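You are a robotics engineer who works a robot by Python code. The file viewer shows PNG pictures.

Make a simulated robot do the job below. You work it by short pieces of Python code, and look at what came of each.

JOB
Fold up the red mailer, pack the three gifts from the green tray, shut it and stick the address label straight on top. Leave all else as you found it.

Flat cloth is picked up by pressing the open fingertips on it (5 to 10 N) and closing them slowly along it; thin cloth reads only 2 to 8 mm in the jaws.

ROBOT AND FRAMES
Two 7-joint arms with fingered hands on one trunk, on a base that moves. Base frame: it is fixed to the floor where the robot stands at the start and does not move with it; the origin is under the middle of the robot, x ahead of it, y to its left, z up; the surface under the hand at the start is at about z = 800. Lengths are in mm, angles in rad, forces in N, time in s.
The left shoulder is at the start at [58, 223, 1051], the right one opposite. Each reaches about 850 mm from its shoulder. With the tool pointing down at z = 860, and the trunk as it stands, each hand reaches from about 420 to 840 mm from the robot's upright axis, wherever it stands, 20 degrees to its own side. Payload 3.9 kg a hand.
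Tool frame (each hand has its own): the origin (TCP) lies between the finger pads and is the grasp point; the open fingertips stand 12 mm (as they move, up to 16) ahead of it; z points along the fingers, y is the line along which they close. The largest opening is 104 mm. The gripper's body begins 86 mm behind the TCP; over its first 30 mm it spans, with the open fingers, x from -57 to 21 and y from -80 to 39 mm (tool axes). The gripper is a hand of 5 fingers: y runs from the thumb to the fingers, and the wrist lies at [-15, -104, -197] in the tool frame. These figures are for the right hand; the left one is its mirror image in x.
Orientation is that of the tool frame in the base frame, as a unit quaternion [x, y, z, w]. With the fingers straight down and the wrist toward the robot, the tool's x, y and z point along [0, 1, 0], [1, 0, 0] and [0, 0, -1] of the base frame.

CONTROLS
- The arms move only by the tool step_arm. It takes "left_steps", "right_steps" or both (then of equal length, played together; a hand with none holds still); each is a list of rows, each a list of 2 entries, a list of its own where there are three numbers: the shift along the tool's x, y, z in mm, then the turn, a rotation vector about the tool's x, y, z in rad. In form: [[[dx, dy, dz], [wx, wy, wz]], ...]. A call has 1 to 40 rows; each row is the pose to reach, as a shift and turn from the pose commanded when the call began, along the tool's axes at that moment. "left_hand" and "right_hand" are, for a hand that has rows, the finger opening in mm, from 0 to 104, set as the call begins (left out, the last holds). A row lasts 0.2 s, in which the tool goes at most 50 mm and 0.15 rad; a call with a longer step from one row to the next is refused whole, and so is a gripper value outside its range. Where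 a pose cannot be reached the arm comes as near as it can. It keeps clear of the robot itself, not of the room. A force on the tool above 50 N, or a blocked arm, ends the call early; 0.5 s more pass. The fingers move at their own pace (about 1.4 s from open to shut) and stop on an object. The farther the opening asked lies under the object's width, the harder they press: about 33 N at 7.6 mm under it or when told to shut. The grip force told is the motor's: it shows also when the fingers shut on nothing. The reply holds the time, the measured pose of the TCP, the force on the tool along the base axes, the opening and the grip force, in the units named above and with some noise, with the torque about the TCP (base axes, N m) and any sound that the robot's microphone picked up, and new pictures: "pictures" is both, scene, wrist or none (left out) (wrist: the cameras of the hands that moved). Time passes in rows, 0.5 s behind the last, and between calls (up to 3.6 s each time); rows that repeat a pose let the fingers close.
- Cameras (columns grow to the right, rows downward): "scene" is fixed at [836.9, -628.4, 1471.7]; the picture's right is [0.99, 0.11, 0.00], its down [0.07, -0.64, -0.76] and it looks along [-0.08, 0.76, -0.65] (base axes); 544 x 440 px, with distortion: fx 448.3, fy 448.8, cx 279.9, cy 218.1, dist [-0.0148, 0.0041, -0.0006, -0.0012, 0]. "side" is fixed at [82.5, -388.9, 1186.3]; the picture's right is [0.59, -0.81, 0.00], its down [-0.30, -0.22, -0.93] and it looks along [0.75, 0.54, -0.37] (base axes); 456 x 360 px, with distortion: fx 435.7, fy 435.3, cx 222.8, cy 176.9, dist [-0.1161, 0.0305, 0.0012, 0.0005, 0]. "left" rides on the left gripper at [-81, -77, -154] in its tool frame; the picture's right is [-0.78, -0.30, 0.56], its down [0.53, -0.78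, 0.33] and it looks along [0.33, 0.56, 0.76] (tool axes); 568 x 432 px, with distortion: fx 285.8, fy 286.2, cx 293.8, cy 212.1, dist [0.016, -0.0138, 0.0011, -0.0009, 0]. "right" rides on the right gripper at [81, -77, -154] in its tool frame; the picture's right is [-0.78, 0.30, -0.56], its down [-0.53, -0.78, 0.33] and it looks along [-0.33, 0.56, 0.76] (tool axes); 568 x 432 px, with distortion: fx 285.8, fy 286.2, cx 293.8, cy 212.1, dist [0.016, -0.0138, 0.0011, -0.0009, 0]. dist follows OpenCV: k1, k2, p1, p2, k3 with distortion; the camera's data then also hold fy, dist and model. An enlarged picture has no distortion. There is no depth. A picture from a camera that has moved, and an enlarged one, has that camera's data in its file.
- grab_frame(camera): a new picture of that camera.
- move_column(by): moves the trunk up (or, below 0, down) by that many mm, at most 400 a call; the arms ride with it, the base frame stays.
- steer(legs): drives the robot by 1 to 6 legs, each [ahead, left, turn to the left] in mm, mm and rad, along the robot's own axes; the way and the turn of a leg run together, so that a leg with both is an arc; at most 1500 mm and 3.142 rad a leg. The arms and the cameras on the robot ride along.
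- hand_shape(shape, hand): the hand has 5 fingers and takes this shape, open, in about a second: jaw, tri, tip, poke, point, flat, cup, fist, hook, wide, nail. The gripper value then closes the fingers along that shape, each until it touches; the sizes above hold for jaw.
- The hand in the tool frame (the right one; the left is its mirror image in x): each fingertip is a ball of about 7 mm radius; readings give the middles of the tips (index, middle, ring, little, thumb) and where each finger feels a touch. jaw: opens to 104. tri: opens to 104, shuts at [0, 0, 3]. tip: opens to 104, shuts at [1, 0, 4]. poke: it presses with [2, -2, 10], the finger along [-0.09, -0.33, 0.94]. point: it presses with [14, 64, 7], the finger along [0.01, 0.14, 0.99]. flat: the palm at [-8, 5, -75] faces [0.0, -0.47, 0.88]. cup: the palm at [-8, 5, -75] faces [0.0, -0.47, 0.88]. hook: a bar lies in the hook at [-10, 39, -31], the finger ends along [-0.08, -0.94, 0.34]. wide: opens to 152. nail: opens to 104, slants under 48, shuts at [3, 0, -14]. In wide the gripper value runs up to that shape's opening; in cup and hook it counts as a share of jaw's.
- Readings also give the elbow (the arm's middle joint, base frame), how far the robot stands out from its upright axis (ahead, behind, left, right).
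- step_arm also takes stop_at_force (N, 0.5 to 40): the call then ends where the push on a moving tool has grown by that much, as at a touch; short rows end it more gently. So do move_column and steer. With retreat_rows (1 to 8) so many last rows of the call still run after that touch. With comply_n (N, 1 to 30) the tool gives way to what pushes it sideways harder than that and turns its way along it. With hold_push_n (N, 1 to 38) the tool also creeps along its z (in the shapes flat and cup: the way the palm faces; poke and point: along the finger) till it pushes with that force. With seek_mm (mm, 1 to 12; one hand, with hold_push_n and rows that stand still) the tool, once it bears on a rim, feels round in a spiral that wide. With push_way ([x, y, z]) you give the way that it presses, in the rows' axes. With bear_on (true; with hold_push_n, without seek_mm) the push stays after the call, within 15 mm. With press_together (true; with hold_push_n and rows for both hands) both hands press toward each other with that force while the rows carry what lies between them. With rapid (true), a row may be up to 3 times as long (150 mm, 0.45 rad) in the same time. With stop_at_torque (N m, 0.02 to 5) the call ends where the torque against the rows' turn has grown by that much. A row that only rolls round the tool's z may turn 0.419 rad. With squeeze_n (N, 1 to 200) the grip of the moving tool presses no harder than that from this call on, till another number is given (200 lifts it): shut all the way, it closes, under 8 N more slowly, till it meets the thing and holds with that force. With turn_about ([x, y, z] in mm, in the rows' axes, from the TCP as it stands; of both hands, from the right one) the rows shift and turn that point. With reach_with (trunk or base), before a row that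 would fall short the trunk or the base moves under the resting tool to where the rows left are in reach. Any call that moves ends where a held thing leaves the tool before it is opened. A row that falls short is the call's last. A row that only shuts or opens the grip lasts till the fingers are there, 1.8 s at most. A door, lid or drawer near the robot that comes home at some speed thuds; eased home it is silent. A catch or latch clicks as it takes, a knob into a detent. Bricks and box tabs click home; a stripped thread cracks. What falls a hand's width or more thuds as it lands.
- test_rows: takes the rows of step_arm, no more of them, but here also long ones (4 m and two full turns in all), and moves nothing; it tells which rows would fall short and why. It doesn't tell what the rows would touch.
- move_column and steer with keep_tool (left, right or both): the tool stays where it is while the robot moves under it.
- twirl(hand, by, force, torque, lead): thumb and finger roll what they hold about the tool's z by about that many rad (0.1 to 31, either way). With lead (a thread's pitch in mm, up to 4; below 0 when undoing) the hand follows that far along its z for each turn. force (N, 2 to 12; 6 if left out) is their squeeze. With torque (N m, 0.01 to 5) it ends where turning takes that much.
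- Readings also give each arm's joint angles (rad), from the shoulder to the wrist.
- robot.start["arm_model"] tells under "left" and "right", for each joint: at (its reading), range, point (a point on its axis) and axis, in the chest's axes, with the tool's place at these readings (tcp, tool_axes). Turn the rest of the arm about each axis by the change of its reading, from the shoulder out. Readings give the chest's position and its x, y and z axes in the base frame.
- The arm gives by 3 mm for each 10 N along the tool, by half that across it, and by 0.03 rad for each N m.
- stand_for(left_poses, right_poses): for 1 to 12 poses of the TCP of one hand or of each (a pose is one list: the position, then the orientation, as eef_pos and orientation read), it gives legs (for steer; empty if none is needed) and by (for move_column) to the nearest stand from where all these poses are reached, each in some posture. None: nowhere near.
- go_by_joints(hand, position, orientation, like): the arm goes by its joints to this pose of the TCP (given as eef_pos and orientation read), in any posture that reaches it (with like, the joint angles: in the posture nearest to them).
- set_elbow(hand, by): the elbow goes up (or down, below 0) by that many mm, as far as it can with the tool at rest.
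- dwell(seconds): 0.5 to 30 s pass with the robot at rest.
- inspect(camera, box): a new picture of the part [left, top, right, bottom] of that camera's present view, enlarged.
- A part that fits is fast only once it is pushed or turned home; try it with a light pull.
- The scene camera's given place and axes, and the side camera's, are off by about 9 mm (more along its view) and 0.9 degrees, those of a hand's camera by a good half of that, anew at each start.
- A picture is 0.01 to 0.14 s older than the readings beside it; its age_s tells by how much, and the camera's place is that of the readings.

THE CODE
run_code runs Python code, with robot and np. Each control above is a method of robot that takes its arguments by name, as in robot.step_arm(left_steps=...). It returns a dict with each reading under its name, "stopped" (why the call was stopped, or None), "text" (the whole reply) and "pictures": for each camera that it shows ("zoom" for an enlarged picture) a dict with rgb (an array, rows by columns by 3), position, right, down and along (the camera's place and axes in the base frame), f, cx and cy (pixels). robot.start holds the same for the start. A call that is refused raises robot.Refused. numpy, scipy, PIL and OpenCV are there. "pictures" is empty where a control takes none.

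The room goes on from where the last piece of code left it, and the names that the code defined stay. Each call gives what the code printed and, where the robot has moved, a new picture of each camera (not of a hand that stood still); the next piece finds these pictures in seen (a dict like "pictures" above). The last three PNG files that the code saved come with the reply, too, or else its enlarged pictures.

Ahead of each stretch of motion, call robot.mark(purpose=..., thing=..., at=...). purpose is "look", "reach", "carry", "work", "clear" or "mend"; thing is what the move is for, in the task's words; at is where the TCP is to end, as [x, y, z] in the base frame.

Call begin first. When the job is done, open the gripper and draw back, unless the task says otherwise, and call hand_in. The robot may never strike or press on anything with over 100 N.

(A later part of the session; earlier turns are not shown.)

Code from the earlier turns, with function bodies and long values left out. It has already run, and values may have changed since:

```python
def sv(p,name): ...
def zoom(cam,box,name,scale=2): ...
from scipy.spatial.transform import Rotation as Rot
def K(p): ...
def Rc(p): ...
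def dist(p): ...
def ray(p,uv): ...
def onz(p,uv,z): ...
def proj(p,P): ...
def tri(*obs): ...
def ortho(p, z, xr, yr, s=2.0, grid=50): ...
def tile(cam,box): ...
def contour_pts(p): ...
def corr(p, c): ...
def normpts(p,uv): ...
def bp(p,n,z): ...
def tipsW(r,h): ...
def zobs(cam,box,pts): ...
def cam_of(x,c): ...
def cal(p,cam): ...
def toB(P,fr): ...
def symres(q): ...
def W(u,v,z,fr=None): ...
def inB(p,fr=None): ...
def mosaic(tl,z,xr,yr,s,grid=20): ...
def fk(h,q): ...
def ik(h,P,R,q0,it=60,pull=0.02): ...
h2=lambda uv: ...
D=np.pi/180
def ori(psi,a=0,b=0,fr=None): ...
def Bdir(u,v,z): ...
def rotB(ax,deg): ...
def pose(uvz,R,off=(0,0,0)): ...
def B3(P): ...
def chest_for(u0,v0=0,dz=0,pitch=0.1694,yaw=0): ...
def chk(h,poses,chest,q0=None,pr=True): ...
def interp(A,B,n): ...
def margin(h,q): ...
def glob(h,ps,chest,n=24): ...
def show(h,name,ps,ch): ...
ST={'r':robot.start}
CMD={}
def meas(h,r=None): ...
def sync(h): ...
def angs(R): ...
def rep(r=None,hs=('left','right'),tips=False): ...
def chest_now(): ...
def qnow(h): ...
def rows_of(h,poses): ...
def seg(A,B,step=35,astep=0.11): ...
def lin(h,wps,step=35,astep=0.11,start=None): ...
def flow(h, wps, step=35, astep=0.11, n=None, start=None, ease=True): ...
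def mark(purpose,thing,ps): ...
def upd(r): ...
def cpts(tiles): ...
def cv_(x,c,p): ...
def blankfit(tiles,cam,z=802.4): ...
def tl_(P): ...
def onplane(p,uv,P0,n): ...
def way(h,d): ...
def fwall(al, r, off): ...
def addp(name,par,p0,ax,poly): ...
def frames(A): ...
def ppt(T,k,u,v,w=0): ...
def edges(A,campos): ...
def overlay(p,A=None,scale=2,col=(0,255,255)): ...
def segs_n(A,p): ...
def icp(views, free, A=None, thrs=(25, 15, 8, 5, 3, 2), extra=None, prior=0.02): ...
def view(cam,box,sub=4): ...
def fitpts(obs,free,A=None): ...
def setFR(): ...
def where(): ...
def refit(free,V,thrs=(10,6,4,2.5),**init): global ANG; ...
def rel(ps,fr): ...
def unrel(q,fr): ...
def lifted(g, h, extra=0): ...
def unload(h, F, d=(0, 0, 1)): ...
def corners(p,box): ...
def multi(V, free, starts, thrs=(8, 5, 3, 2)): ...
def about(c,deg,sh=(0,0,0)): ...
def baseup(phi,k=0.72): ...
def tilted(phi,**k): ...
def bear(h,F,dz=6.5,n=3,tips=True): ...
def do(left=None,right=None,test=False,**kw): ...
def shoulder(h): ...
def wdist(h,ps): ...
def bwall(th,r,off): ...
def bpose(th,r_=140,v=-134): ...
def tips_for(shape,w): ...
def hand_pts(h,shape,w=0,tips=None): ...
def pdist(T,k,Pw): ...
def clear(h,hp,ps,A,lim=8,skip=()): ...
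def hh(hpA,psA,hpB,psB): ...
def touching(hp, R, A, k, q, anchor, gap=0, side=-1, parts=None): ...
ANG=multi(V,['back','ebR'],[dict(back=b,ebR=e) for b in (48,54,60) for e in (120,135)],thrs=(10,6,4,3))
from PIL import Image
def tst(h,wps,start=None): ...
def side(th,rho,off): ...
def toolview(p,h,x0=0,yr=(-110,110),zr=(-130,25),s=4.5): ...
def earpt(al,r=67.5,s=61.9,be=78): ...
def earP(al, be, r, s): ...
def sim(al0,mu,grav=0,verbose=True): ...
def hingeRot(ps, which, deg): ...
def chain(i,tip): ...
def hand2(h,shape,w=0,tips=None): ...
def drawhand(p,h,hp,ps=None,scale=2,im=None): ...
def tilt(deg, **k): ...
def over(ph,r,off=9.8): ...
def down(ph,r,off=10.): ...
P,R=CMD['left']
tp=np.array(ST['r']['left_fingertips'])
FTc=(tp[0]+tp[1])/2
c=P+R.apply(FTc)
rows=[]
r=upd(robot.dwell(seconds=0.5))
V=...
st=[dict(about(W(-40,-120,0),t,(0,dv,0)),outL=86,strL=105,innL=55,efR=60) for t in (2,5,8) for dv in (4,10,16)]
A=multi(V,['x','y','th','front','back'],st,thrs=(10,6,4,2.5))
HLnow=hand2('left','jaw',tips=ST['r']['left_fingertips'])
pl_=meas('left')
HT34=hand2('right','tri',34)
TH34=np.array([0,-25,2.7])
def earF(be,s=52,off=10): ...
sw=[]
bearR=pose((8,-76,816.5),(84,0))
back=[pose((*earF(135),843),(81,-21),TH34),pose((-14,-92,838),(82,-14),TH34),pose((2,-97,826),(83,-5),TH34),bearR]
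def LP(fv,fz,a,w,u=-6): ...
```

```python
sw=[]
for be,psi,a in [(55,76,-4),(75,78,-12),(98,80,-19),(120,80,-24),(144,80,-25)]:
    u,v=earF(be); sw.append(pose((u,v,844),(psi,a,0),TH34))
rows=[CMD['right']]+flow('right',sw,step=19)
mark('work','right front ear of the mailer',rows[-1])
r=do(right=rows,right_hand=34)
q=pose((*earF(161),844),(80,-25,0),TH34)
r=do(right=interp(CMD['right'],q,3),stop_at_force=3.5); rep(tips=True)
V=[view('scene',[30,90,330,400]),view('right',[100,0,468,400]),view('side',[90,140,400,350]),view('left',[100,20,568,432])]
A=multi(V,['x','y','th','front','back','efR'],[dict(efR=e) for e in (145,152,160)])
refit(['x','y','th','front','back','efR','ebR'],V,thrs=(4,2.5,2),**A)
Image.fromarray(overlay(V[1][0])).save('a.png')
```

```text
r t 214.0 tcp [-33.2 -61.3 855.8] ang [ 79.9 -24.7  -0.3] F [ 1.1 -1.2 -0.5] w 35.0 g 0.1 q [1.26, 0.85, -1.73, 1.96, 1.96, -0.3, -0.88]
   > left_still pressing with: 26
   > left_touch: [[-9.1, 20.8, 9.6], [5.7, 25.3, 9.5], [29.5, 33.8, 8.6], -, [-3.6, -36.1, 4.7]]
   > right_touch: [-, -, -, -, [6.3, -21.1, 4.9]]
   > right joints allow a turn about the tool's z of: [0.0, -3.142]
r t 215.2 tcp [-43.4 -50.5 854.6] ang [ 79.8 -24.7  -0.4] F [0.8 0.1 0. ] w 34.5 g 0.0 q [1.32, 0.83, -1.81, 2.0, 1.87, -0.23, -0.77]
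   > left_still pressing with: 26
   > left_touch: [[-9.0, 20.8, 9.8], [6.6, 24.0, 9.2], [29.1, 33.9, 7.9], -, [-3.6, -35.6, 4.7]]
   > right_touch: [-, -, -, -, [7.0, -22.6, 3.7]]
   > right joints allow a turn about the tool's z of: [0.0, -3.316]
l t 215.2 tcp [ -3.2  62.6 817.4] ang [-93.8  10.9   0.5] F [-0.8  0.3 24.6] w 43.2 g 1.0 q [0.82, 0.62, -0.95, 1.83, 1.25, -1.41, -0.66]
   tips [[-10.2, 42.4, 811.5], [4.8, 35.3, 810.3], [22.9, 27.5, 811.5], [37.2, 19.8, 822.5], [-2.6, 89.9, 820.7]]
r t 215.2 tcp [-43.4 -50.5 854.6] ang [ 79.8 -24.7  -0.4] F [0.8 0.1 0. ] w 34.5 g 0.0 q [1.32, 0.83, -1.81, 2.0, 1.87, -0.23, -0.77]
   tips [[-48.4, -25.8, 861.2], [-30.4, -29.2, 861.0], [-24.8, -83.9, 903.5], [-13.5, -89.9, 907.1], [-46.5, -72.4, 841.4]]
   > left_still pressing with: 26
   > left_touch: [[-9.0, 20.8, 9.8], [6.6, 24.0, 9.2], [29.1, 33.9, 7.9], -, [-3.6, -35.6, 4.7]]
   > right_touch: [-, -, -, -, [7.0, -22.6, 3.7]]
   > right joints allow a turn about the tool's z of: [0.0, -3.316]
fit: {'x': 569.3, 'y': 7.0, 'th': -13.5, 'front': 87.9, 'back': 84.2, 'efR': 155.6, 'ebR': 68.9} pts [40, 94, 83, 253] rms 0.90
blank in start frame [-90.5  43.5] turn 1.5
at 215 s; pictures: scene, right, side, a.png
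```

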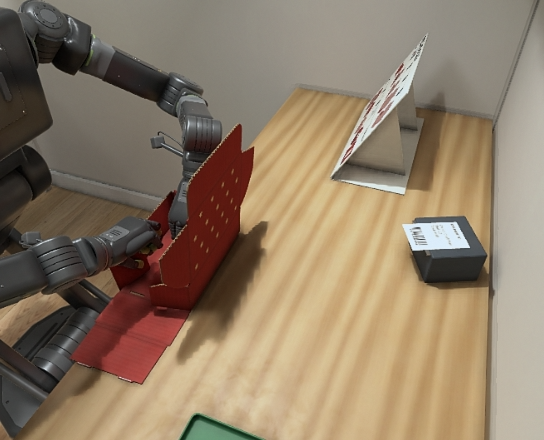

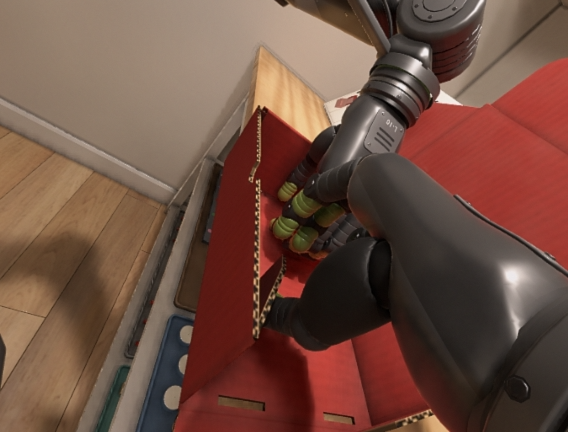

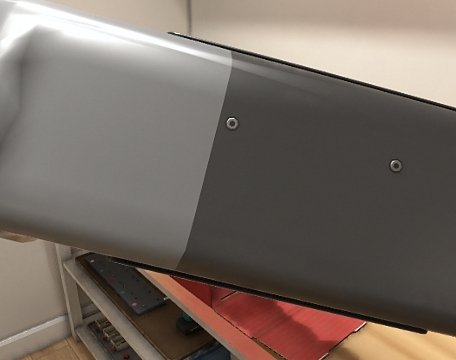

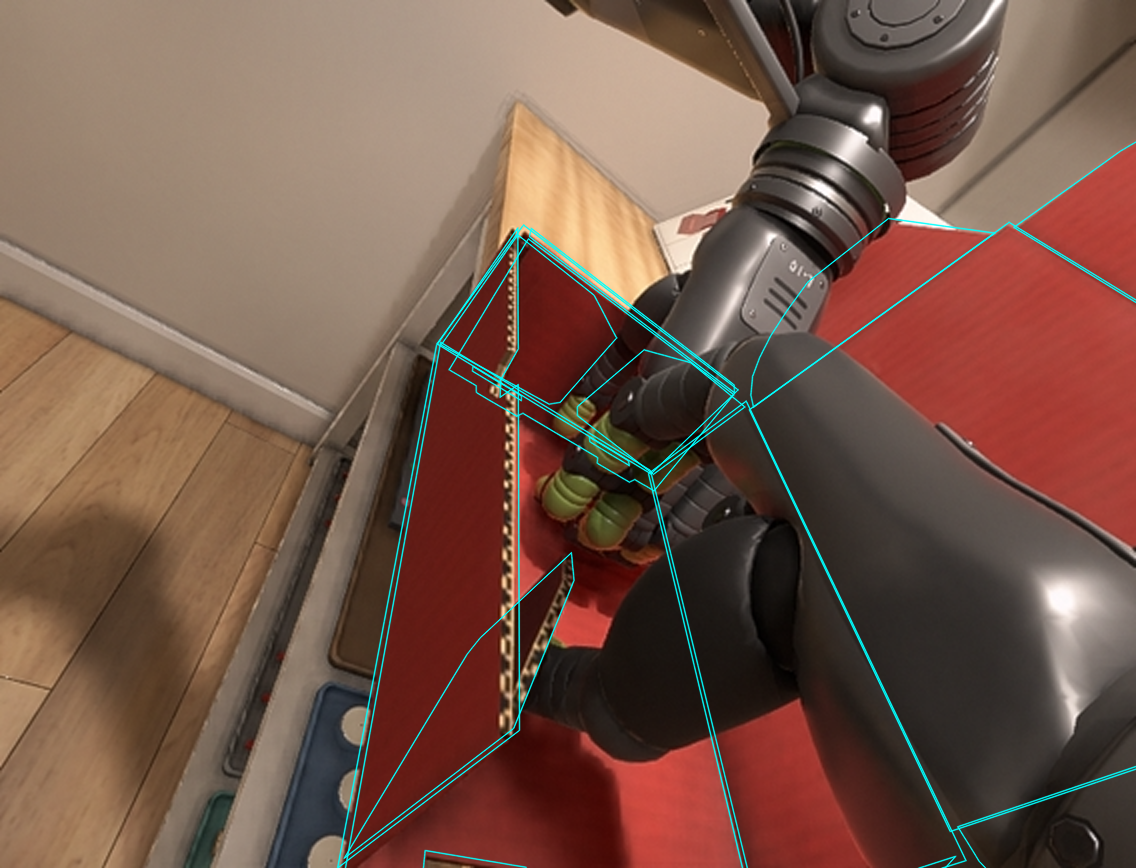

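```python
ANG.update(ebR=76)
pl_=meas('left'); HLnow=hand2('left','jaw',tips=ST['r']['left_fingertips'])
bearR=pose((8,-78,816.5),(84,0))
back=[pose((*earF(135),842),(81,-21),TH34),pose((-12,-93,838),(82,-14),TH34),pose((4,-99,826),(83,-5),TH34),bearR]
rows=flow('right',back,step=18)
print([hh(HT34,q,HLnow,pl_) for q in rows])
mark('reach','mailer base, to hold it down',bearR)
r=do(right=rows); r=bear('right',18,dz=6,n=2); rep(hs=['left'],tips=True)
V=[view('scene',[30,90,330,400]),view('right',[100,0,468,400]),view('side',[90,140,400,350]),view('left',[100,20,568,432])]
A=multi(V,['x','y','th','front','back','efR'],[dict(efR=e) for e in (76,84,100)])
refit(['x','y','th','front','back','efR','ebR'],V,thrs=(4,2.5,2),**A)
Image.fromarray(overlay(V[3][0])).save('a.png')
```

```text
['middle-index 26', 'middle-middle 27', 'middle-middle 24', 'middle-ring 22', 'middle-ring 20', 'middle-ring 18', 'middle-ring 17']
r t 217.0 tcp [  8.5 -77.7 814.4] ang [83.6 -0.  -0.7] F [0.1 1.5 1.1] w 35.3 g 0.0 q [1.56, 0.57, -2.0, 1.74, 1.76, -0.52, -0.52]
   > left_still pressing with: 26
   > left_touch: [[-9.2, 19.6, 9.5], [6.0, 25.1, 8.8], [29.2, 33.7, 8.2], -, [-4.3, -36.7, 5.9]]
   > right_touch: [-, [-10.5, 22.3, 12.4], -, -, -]
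   > right joints allow a turn about the tool's z of: [0.0, -2.793]
r t 218.6 tcp [  8.7 -73.9 815.5] ang [83.5 -0.7 -0.7] F [ 0.1  0.6 18.1] w 30.4 g 0.1 q [1.54, 0.57, -1.99, 1.73, 1.77, -0.52, -0.53]
   tips [[2.6, -52.2, 811.6], [20.4, -51.2, 811.9], [31.8, -83.7, 872.3], [42.5, -86.8, 877.5], [6.2, -91.9, 812.6]]
   > left_still pressing with: 26
   > left_touch: [[-8.6, 20.0, 9.6], [5.6, 25.4, 9.4], [29.4, 34.1, 7.8], -, [-4.2, -37.2, 5.6]]
   > right_still pressing with: 18
   > right_touch: [[11.9, 20.5, 11.0], -, -, -, [4.6, -21.1, 11.0]]
   > right joints allow a turn about the tool's z of: [0.0, -2.793]
l t 218.6 tcp [ -6.4  61.3 817.3] ang [-93.   10.9   0.9] F [-0.6  0.9 26.8] w 43.2 g 0.8 q [0.82, 0.62, -0.96, 1.82, 1.24, -1.41, -0.66]
   tips [[-13.8, 41.4, 812.1], [3.7, 33.8, 811.5], [20.0, 27.8, 810.6], [34.5, 19.0, 822.6], [-5.2, 90.3, 821.0]]
   > left_still pressing with: 26
   > left_touch: [[-8.6, 20.0, 9.6], [5.6, 25.4, 9.4], [29.4, 34.1, 7.8], -, [-4.2, -37.2, 5.6]]
   > right_still pressing with: 18
   > right_touch: [[11.9, 20.5, 11.0], -, -, -, [4.6, -21.1, 11.0]]
   > right joints allow a turn about the tool's z of: [0.0, -2.793]
fit: {'x': 569.7, 'y': 6.1, 'th': -13.5, 'front': 86.3, 'back': 84.0, 'efR': 79.0, 'ebR': 76.0} pts [51, 373, 120, 227] rms 0.87
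blank in start frame [-89.8  42.8] turn 1.4
at 219 s; pictures: scene, right, side, a.png
```

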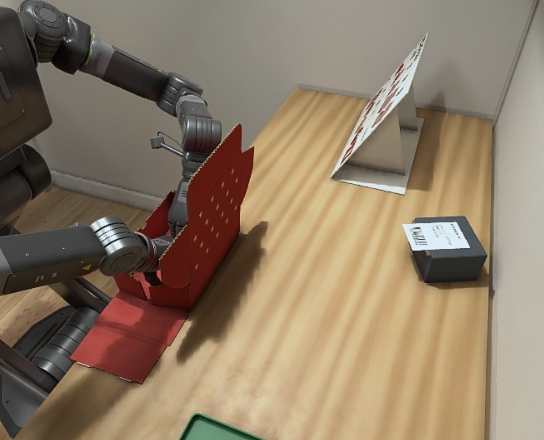

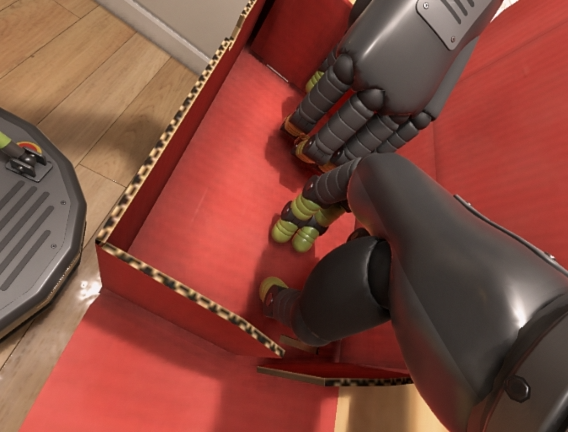

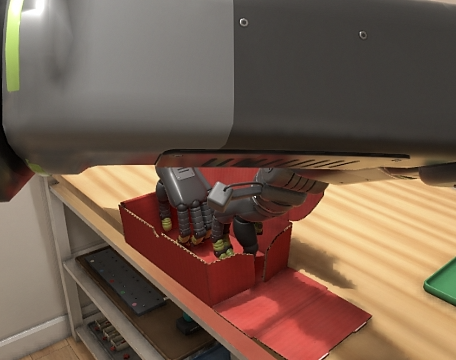

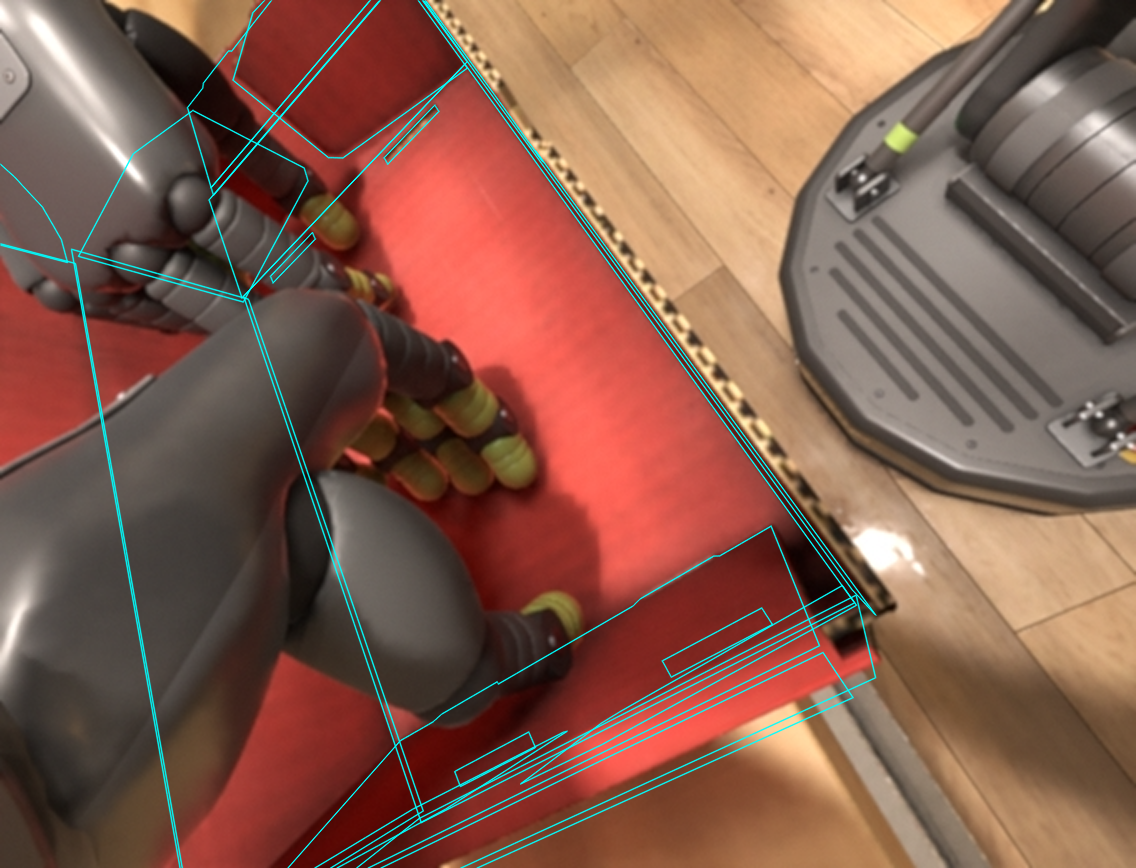

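```python
Pm,Rm=meas('left'); CMD['left']=(Pm+Bdir(0,1.5,-10.5),CMD['left'][1]); print(np.round(B3(CMD['left'][0]),1),angs(CMD['left'][1]))
TH10=np.array([0,-13,2.8])
def LT(ph,r_,a,th): v,z=down(ph,r_); return pose((-7,v,z),(-92,a),th)
P,R=CMD['left']
rows=[(P+Bdir(0,2,26),R),LT(148,42,13,np.array([0,-21,2.8])),LT(140,40,17,np.array([0,-16,2.8])),LT(132,38,21,TH10),LT(126,37,25,TH10),LT(122,36,28,TH10),LT(120,36,29,TH10)]
HL10=hand2('left','jaw',10); pr_=meas('right')
for q in rows: print(np.round(B3(q[0]),0),hh(HT34,pr_,HL10,q))
print(clear('left',HL10,rows[-1],dict(ANG,outL=88,strL=95,innL=27),lim=9))
mark('mend','left inner flap: change to a pinch round the side wall',rows[-1])
r=do(left=rows,left_hand=10); sync('left'); rep(hs=['left'],tips=True)
V=[view('scene',[30,90,330,400]),view('right',[100,0,468,400]),view('side',[90,140,400,350]),view('left',[100,20,568,432])]
A=multi(V,['x','y','th','front','back','outL','strL','innL'],[dict(outL=o,strL=90,innL=i) for o in (82,88) for i in (28,38)])
refit(['x','y','th','front','back','outL','strL','innL'],V,thrs=(4,2.5,2),**A)
Image.fromarray(overlay(V[3][0])).save('a.png'); Image.fromarray(overlay(V[1][0])).save('b.png')
```

```text
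[ -7.2  63.5 806.8] [-93.  12.  -0.]
[ -7.  65. 833.] middle-ring 31
[ -8.  62. 844.] index-middle 31
[ -8.  65. 850.] middle-ring 32
[ -7.  66. 856.] middle-ring 33
[ -7.  65. 860.] middle-ring 31
[ -7.  66. 862.] index-middle 29
[ -7.  65. 863.] index-middle 28
['innL-thumb 2(-7,240,out)']
STOPPED: stopped in row 3 (left hand): the held thing left the tool; the commanded pose is now the measured one
l t 219.6 tcp [ -9.9  67.6 834.3] ang [-92.4  12.4   0.2] F [-0.9 -1.4  0.1] w 14.2 g 22.0 q [0.85, 0.62, -0.95, 1.85, 1.26, -1.46, -0.61]
   > right_still pressing with: 18
   > right_touch: [[12.6, 25.7, 11.9], [-10.7, 22.1, 11.5], -, -, [4.4, -27.9, 11.8]]
   > left joints allow a turn about the tool's z of: [2.793, -1.745]
   > stopped in row 3 (left hand): the held thing left the tool; the commanded pose is now the measured one
STOPPED: stopped in row 3 (left hand): the held thing left the tool; the commanded pose is now the measured one
l t 219.6 tcp [ -9.9  67.6 834.3] ang [-92.4  12.4   0.2] F [-0.9 -1.4  0.1] w 14.2 g 22.0 q [0.85, 0.62, -0.95, 1.85, 1.26, -1.46, -0.61]
   tips [[-15.3, 60.1, 831.1], [0.6, 57.8, 831.5], [18.1, 54.5, 831.8], [31.8, 48.9, 842.8], [-11.2, 65.7, 838.8]]
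   > right_still pressing with: 18
   > right_touch: [[12.6, 25.7, 11.9], [-10.7, 22.1, 11.5], -, -, [4.4, -27.9, 11.8]]
   > left joints allow a turn about the tool's z of: [2.793, -1.745]
   > stopped in row 3 (left hand): the held thing left the tool; the commanded pose is now the measured one
fit: {'x': 568.9, 'y': 7.7, 'th': -13.2, 'front': 85.1, 'back': 84.4, 'outL': 86.2, 'strL': 101.5, 'innL': 31.5} pts [56, 373, 150, 159] rms 0.86
blank in start frame [-91.   44.1] turn 1.8
at 220 s; pictures: scene, right, left, side, a.png, b.png
```

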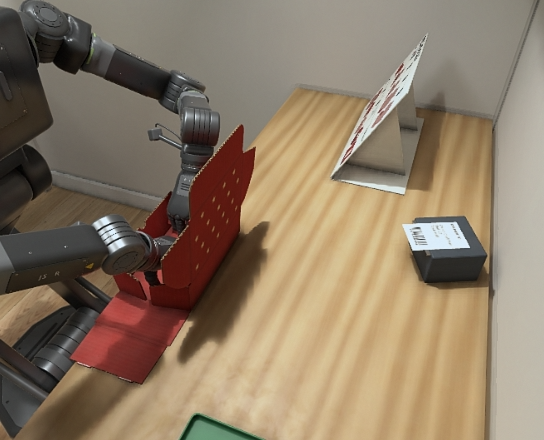

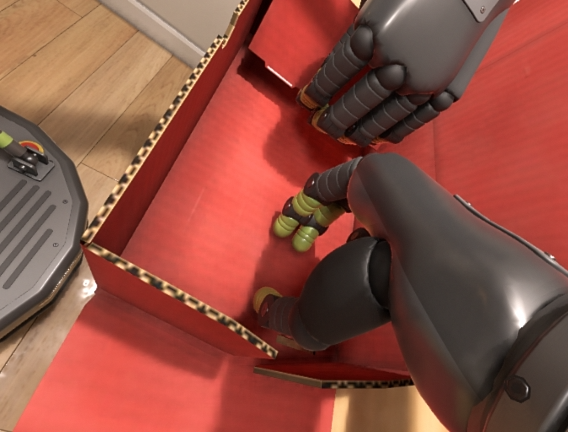

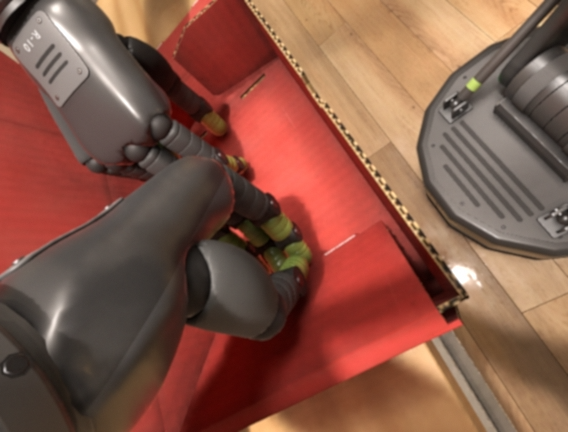

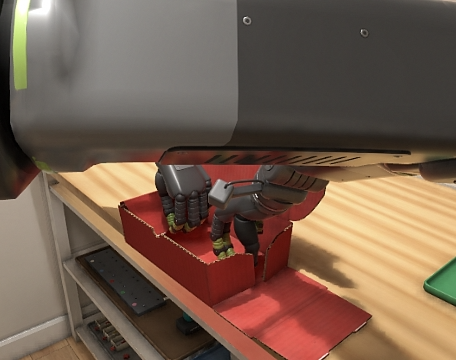

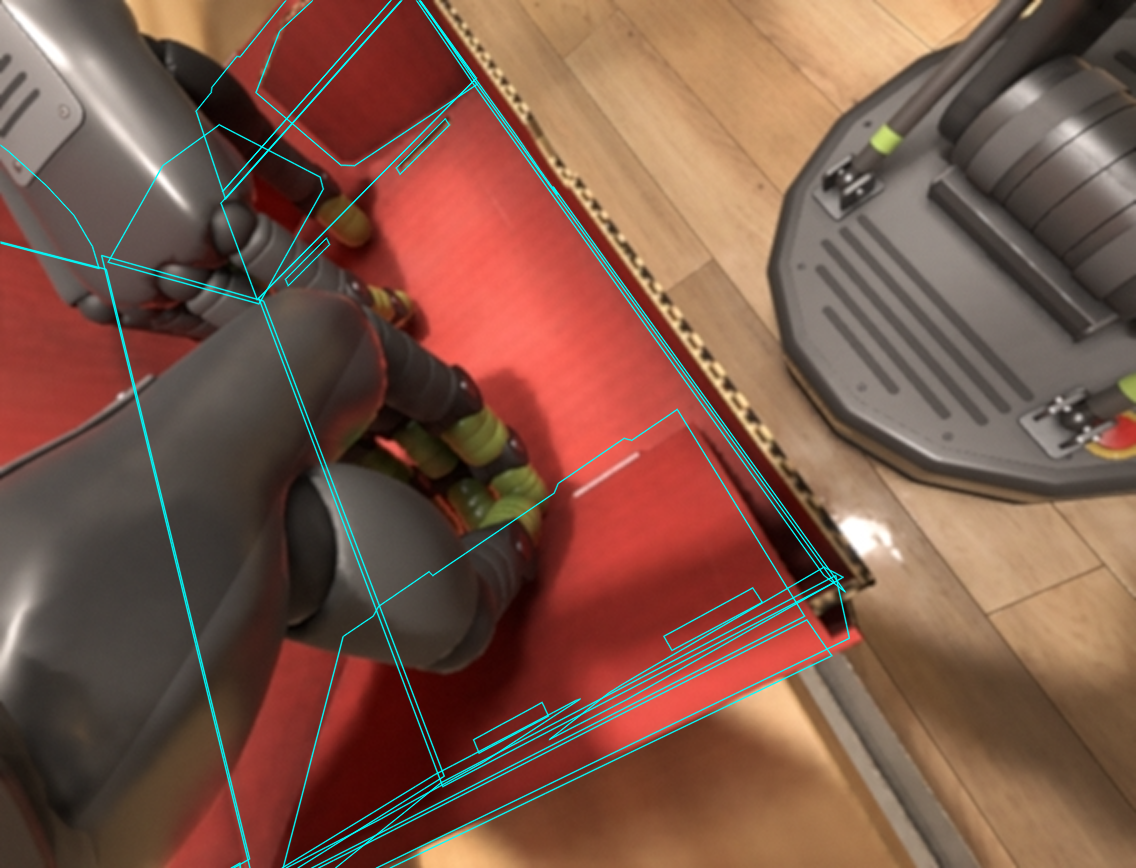

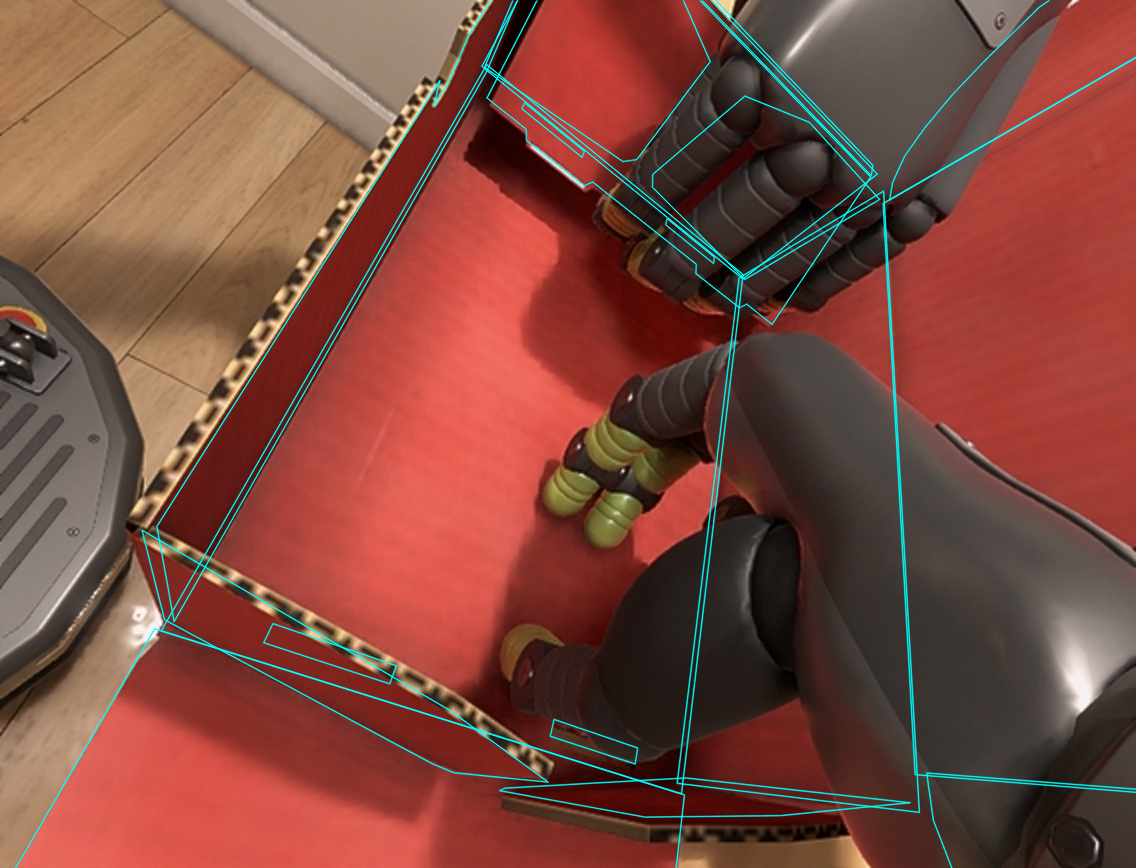

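```python
H2=np.array([116.,875.6])
def LP(fv,fz,a,w,u=-8): return pose((u,fv,fz),(-92,a),(2.5,w/2+7.3,4))
end=LP(*down(123,55,9.5),34,10)
rows=flow('left',[LP(*down(131,62,10),23,10),end],n=5)
for q in rows: print(np.round(B3(q[0]),0),hh(HT34,pr_,HL10,q))
r=do(left=rows); rep(hs=['left'],tips=True); print(r['left_fingertips'])
V=[view('scene',[30,90,330,400]),view('right',[100,0,468,400]),view('side',[90,140,400,350]),view('left',[100,20,568,432])]
A=multi(V,['x','y','th','front','back','outL','strL','innL'],[dict(outL=o,strL=90,innL=i) for o in (82,88) for i in (28,38)])
refit(['x','y','th','front','back','outL','strL','innL'],V,thrs=(4,2.5,2),**A)
Image.fromarray(overlay(V[3][0])).save('a.png'); pz=zoom('side',[110,170,240,270],'b.png')
```

```text
[ -9.  69. 840.] middle-ring 35
[-10.  72. 849.] middle-ring 38
[-10.  73. 857.] index-middle 35
[-10.  73. 862.] index-middle 32
[-10.  73. 864.] index-middle 30
l t 222.0 tcp [-10.4  71.2 860.7] ang [-92.1  34.1  -0.1] F [-0.3 -0.2  1.7] w 10.4 g 0.1 q [1.05, 0.47, -1.13, 1.82, 1.14, -1.78, -0.39]
   > left_touch: [-, -, -, -, [-3.7, -16.8, 12.5]]
   > right_still pressing with: 18
   > right_touch: [[12.7, 27.2, 13.0], -, -, -, [0.7, -33.0, 11.6]]
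   > left joints allow a turn about the tool's z of: [2.094, -2.967]
l t 222.0 tcp [-10.4  71.2 860.7] ang [-92.1  34.1  -0.1] F [-0.3 -0.2  1.7] w 10.4 g 0.1 q [1.05, 0.47, -1.13, 1.82, 1.14, -1.78, -0.39]
   tips [[-17.3, 63.5, 850.3], [1.0, 63.5, 850.7], [17.8, 60.1, 853.8], [31.4, 50.9, 862.1], [-10.2, 83.8, 866.2]]
   > left_touch: [-, -, -, -, [-3.7, -16.8, 12.5]]
   > right_still pressing with: 18
   > right_touch: [[12.7, 27.2, 13.0], -, -, -, [0.7, -33.0, 11.6]]
   > left joints allow a turn about the tool's z of: [2.094, -2.967]
[[-6.6, 12.4, 4.2], [11.6, 11.6, 4.2], [28.6, 12.2, 0.0], [42.5, 14.7, -11.8], [-0.3, -13.5, 2.5]]
fit: {'x': 570.2, 'y': 6.9, 'th': -13.3, 'front': 84.8, 'back': 84.7, 'outL': 86.9, 'strL': 75.9, 'innL': 55.1} pts [57, 325, 147, 192] rms 0.85
blank in start frame [-89.6  43.7] turn 1.7
at 222 s; pictures: scene, left, side, a.png, b.png
```

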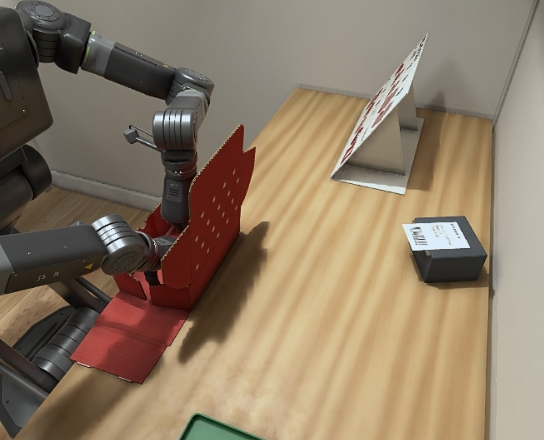

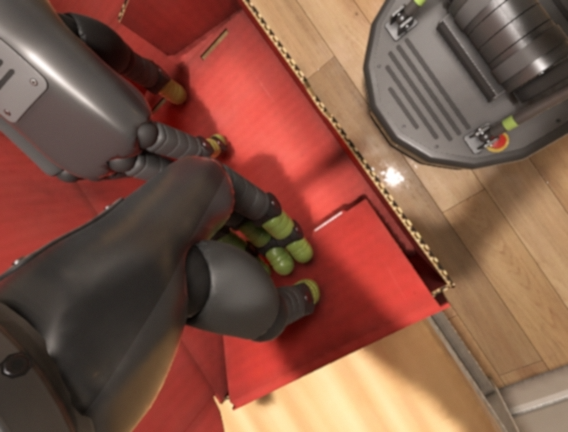

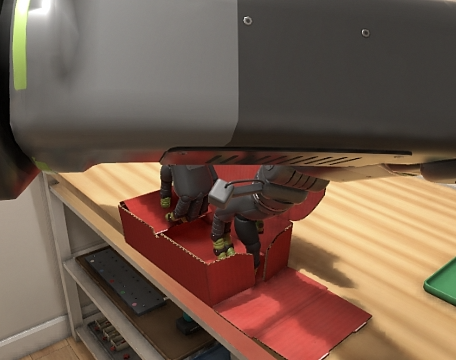

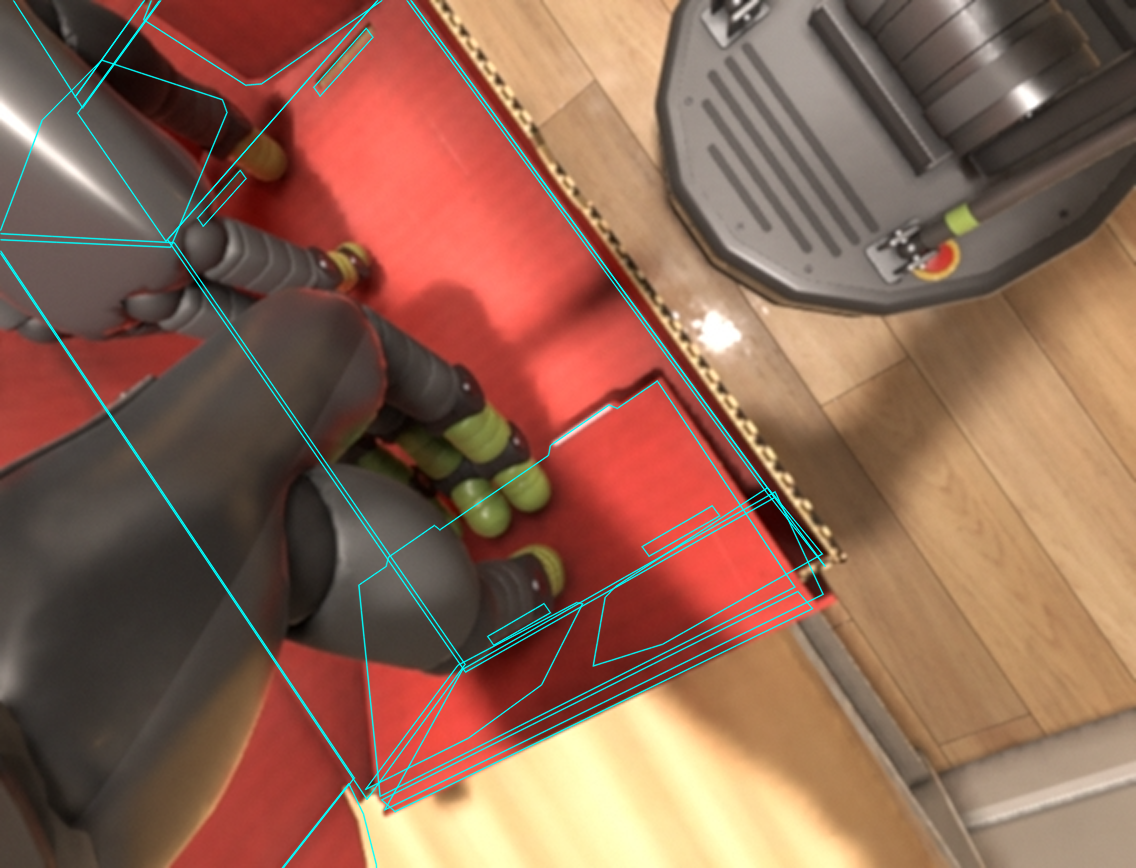

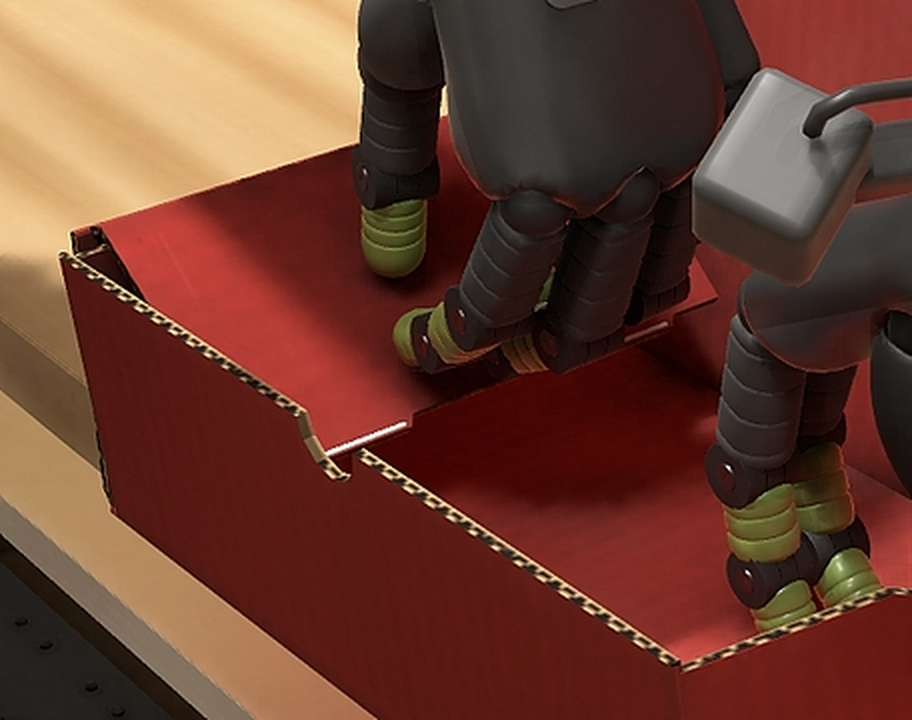

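```python
f0=down(124,53,9.5)
rows=[LP(*f0,35,32),LP(*f0,36,56),LP(*f0,37,74),LP(*f0,37,76),LP(*f0,36,76),LP(*down(125,53,9.5),32,76),LP(*down(127,53,9.3),26,76),LP(*down(130,53,9),20,76),LP(*down(133,53,9),14,76),LP(*down(137,53,9),8,76),LP(*down(140,53,9),3,76),LP(*down(141,53,9),1,76)]
HL76=hand2('left','jaw',76)
for q in rows[3:]: print(np.round(B3(q[0]),0),np.round(B3(q[0]+q[1].apply([0,-46,2.7])),0),clear('left',HL76,q,dict(ANG,innL=ANG['innL']+20),lim=12))
mark('mend','left side wall: thumb outside, fingers on the inner flap',rows[-1])
r=do(left=rows,left_hand=76); rep(hs=['left'],tips=True); print(r['left_fingertips'])
V=[view('scene',[30,90,330,400]),view('right',[100,0,468,400]),view('side',[90,140,400,350]),view('left',[100,20,568,432])]
A=multi(V,['x','y','th','front','back','outL','strL','innL'],[dict(outL=o,strL=90,innL=i) for o in (82,88) for i in (48,55)])
refit(['x','y','th','front','back','outL','strL','innL'],V,thrs=(4,2.5,2),**A)
Image.fromarray(overlay(V[3][0])).save('a.png'); pz=zoom('side',[100,160,230,260],'b.png')
```

```text
[ -9. 101. 884.] [ -8. 139. 910.] []
[ -9. 101. 884.] [ -8. 140. 909.] []
[ -9. 103. 880.] [ -8. 144. 902.] []
[ -9. 107. 875.] [ -8. 150. 892.] []
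[ -9. 111. 868.] [ -8. 155. 881.] []
[ -9. 114. 861.] [ -7. 159. 869.] []
[ -9. 118. 853.] [ -7. 164. 857.] ['innL-index 11(-16,255,out)']
[ -9. 120. 847.] [ -7. 166. 847.] ['innL-index 8(-16,256,out)']
[ -9. 121. 845.] [ -7. 167. 843.] ['innL-index 7(-16,257,out)']
l t 225.0 tcp [ -9.8 121.1 843.1] ang [-91.9   1.2  -0.2] F [-0.5 -0.   1. ] w 77.2 g 0.1 q [0.78, 0.85, -0.86, 1.85, 1.54, -1.28, -0.85]
   > left_touch: [[-6.1, 41.4, 7.9], [11.3, 40.7, 7.8], -, -, -]
   > right_still pressing with: 18
   > right_touch: [[12.3, 23.0, 12.4], -, -, -, [4.9, -27.6, 12.0]]
   > left joints allow a turn about the tool's z of: [2.618, -2.094]
l t 225.0 tcp [ -9.8 121.1 843.1] ang [-91.9   1.2  -0.2] F [-0.5 -0.   1. ] w 77.2 g 0.1 q [0.78, 0.85, -0.86, 1.85, 1.54, -1.28, -0.85]
   tips [[-18.2, 75.8, 837.5], [-0.4, 75.6, 838.0], [17.0, 74.9, 841.1], [31.6, 72.5, 855.9], [-7.9, 166.8, 841.7]]
   > left_touch: [[-6.1, 41.4, 7.9], [11.3, 40.7, 7.8], -, -, -]
   > right_still pressing with: 18
   > right_touch: [[12.3, 23.0, 12.4], -, -, -, [4.9, -27.6, 12.0]]
   > left joints allow a turn about the tool's z of: [2.618, -2.094]
[[-6.8, 45.7, 4.6], [11.0, 45.3, 4.1], [28.4, 45.4, 0.9], [43.0, 47.0, -14.0], [0.4, -45.6, 2.4]]
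fit: {'x': 569.5, 'y': 6.9, 'th': -13.4, 'front': 84.7, 'back': 83.6, 'outL': 90.4, 'strL': 74.0, 'innL': 66.5} pts [63, 417, 181, 139] rms 0.85
blank in start frame [-90.2  43.4] turn 1.6
at 225 s; pictures: scene, left, side, a.png, b.png
```

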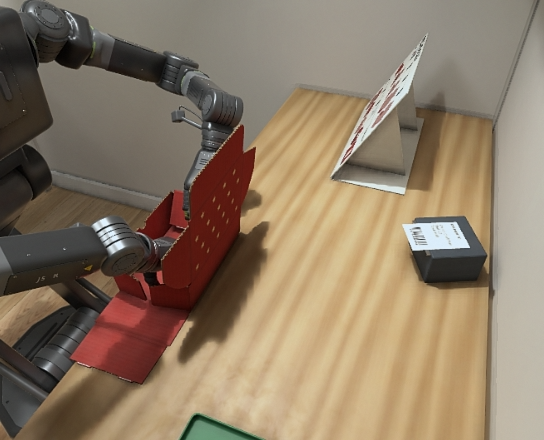

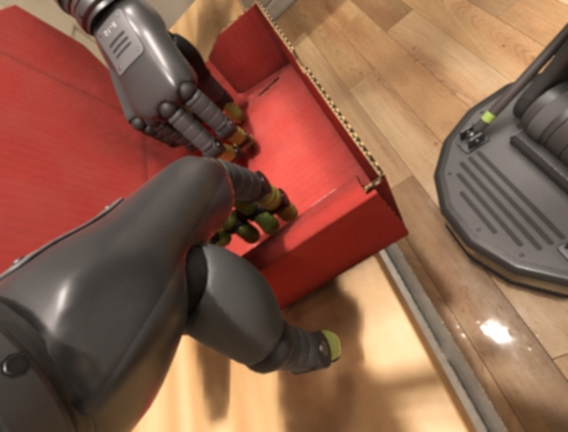

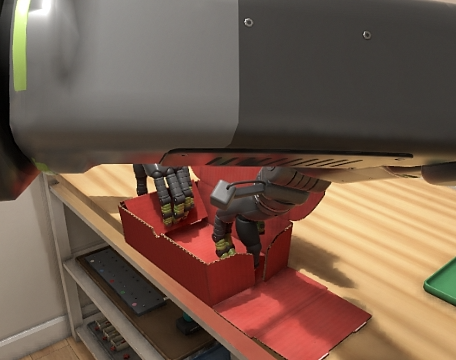

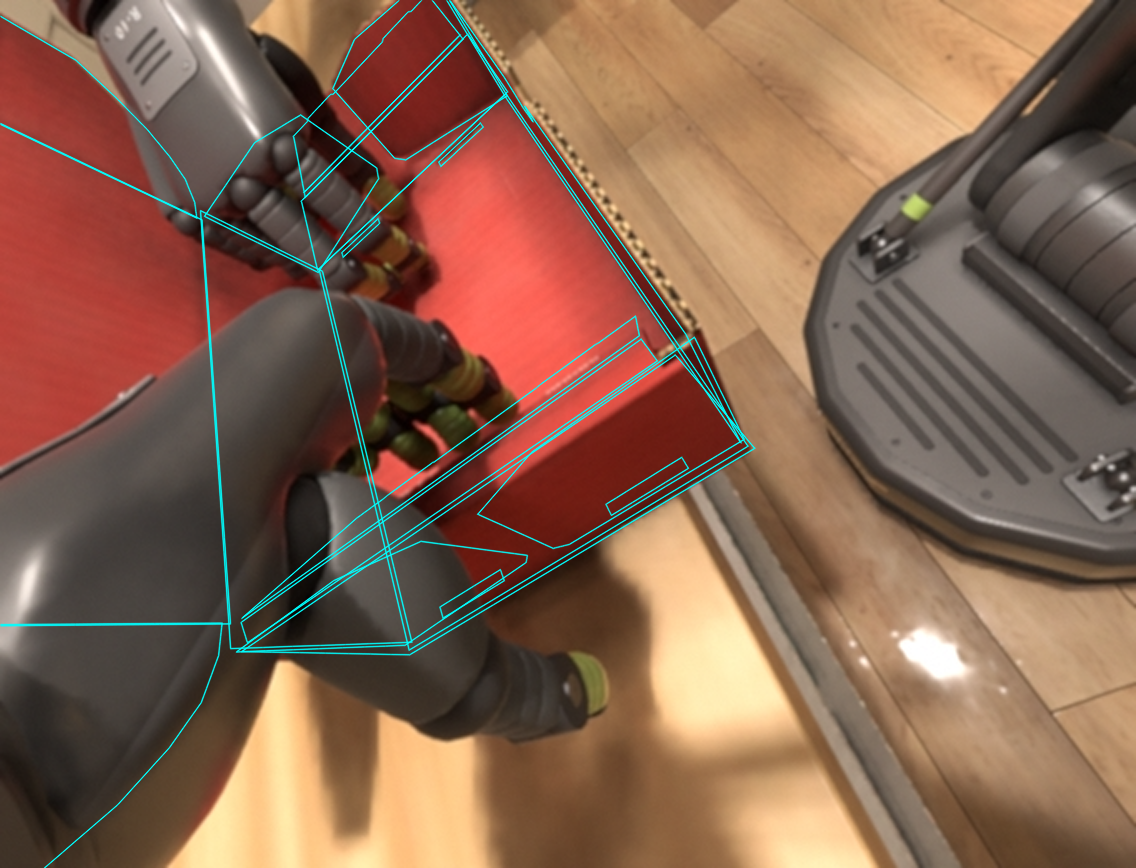

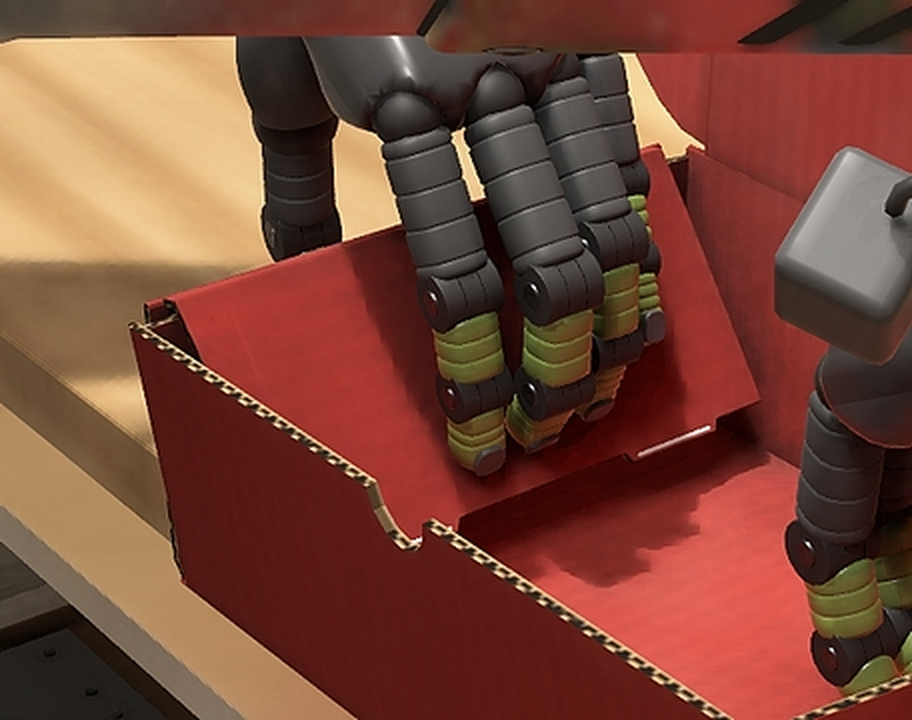

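```python
import inspect
z1=zoom('scene',[30,90,330,400],'a_scene.png')
z2=zoom('left',[0,0,568,432],'a_left.png')
z3=zoom('right',[100,0,468,400],'a_right.png')
rep(tips=True)
```

```text
l t 225.0 tcp [ -9.4 121.3 843.1] ang [-91.8   1.2  -0.2] F [-0.5 -0.   1. ] w 77.2 g 0.1 q [0.78, 0.85, -0.86, 1.85, 1.54, -1.28, -0.85]
   tips [[-17.7, 76.0, 837.5], [0.1, 75.8, 838.0], [17.5, 75.1, 841.1], [32.1, 72.7, 855.9], [-7.6, 166.9, 841.7]]
r t 225.0 tcp [ 12.2 -75.9 814.6] ang [83.5 -0.4 -0.4] F [ 0.6 -2.6 17.9] w 34.2 g 0.1 q [1.54, 0.57, -1.98, 1.72, 1.77, -0.53, -0.53]
   tips [[7.5, -52.4, 810.6], [23.9, -53.3, 810.8], [36.4, -86.1, 869.1], [46.2, -88.6, 876.5], [8.8, -99.4, 811.2]]
   > left_touch: [[-6.1, 41.4, 7.9], [11.3, 40.7, 7.8], -, -, -]
   > right_still pressing with: 18
   > right_touch: [[12.3, 23.0, 12.4], -, -, -, [4.9, -27.6, 12.0]]
   > left joints allow a turn about the tool's z of: [2.618, -2.094]
at 225 s; pictures: a_scene.png, a_left.png, a_right.png
```

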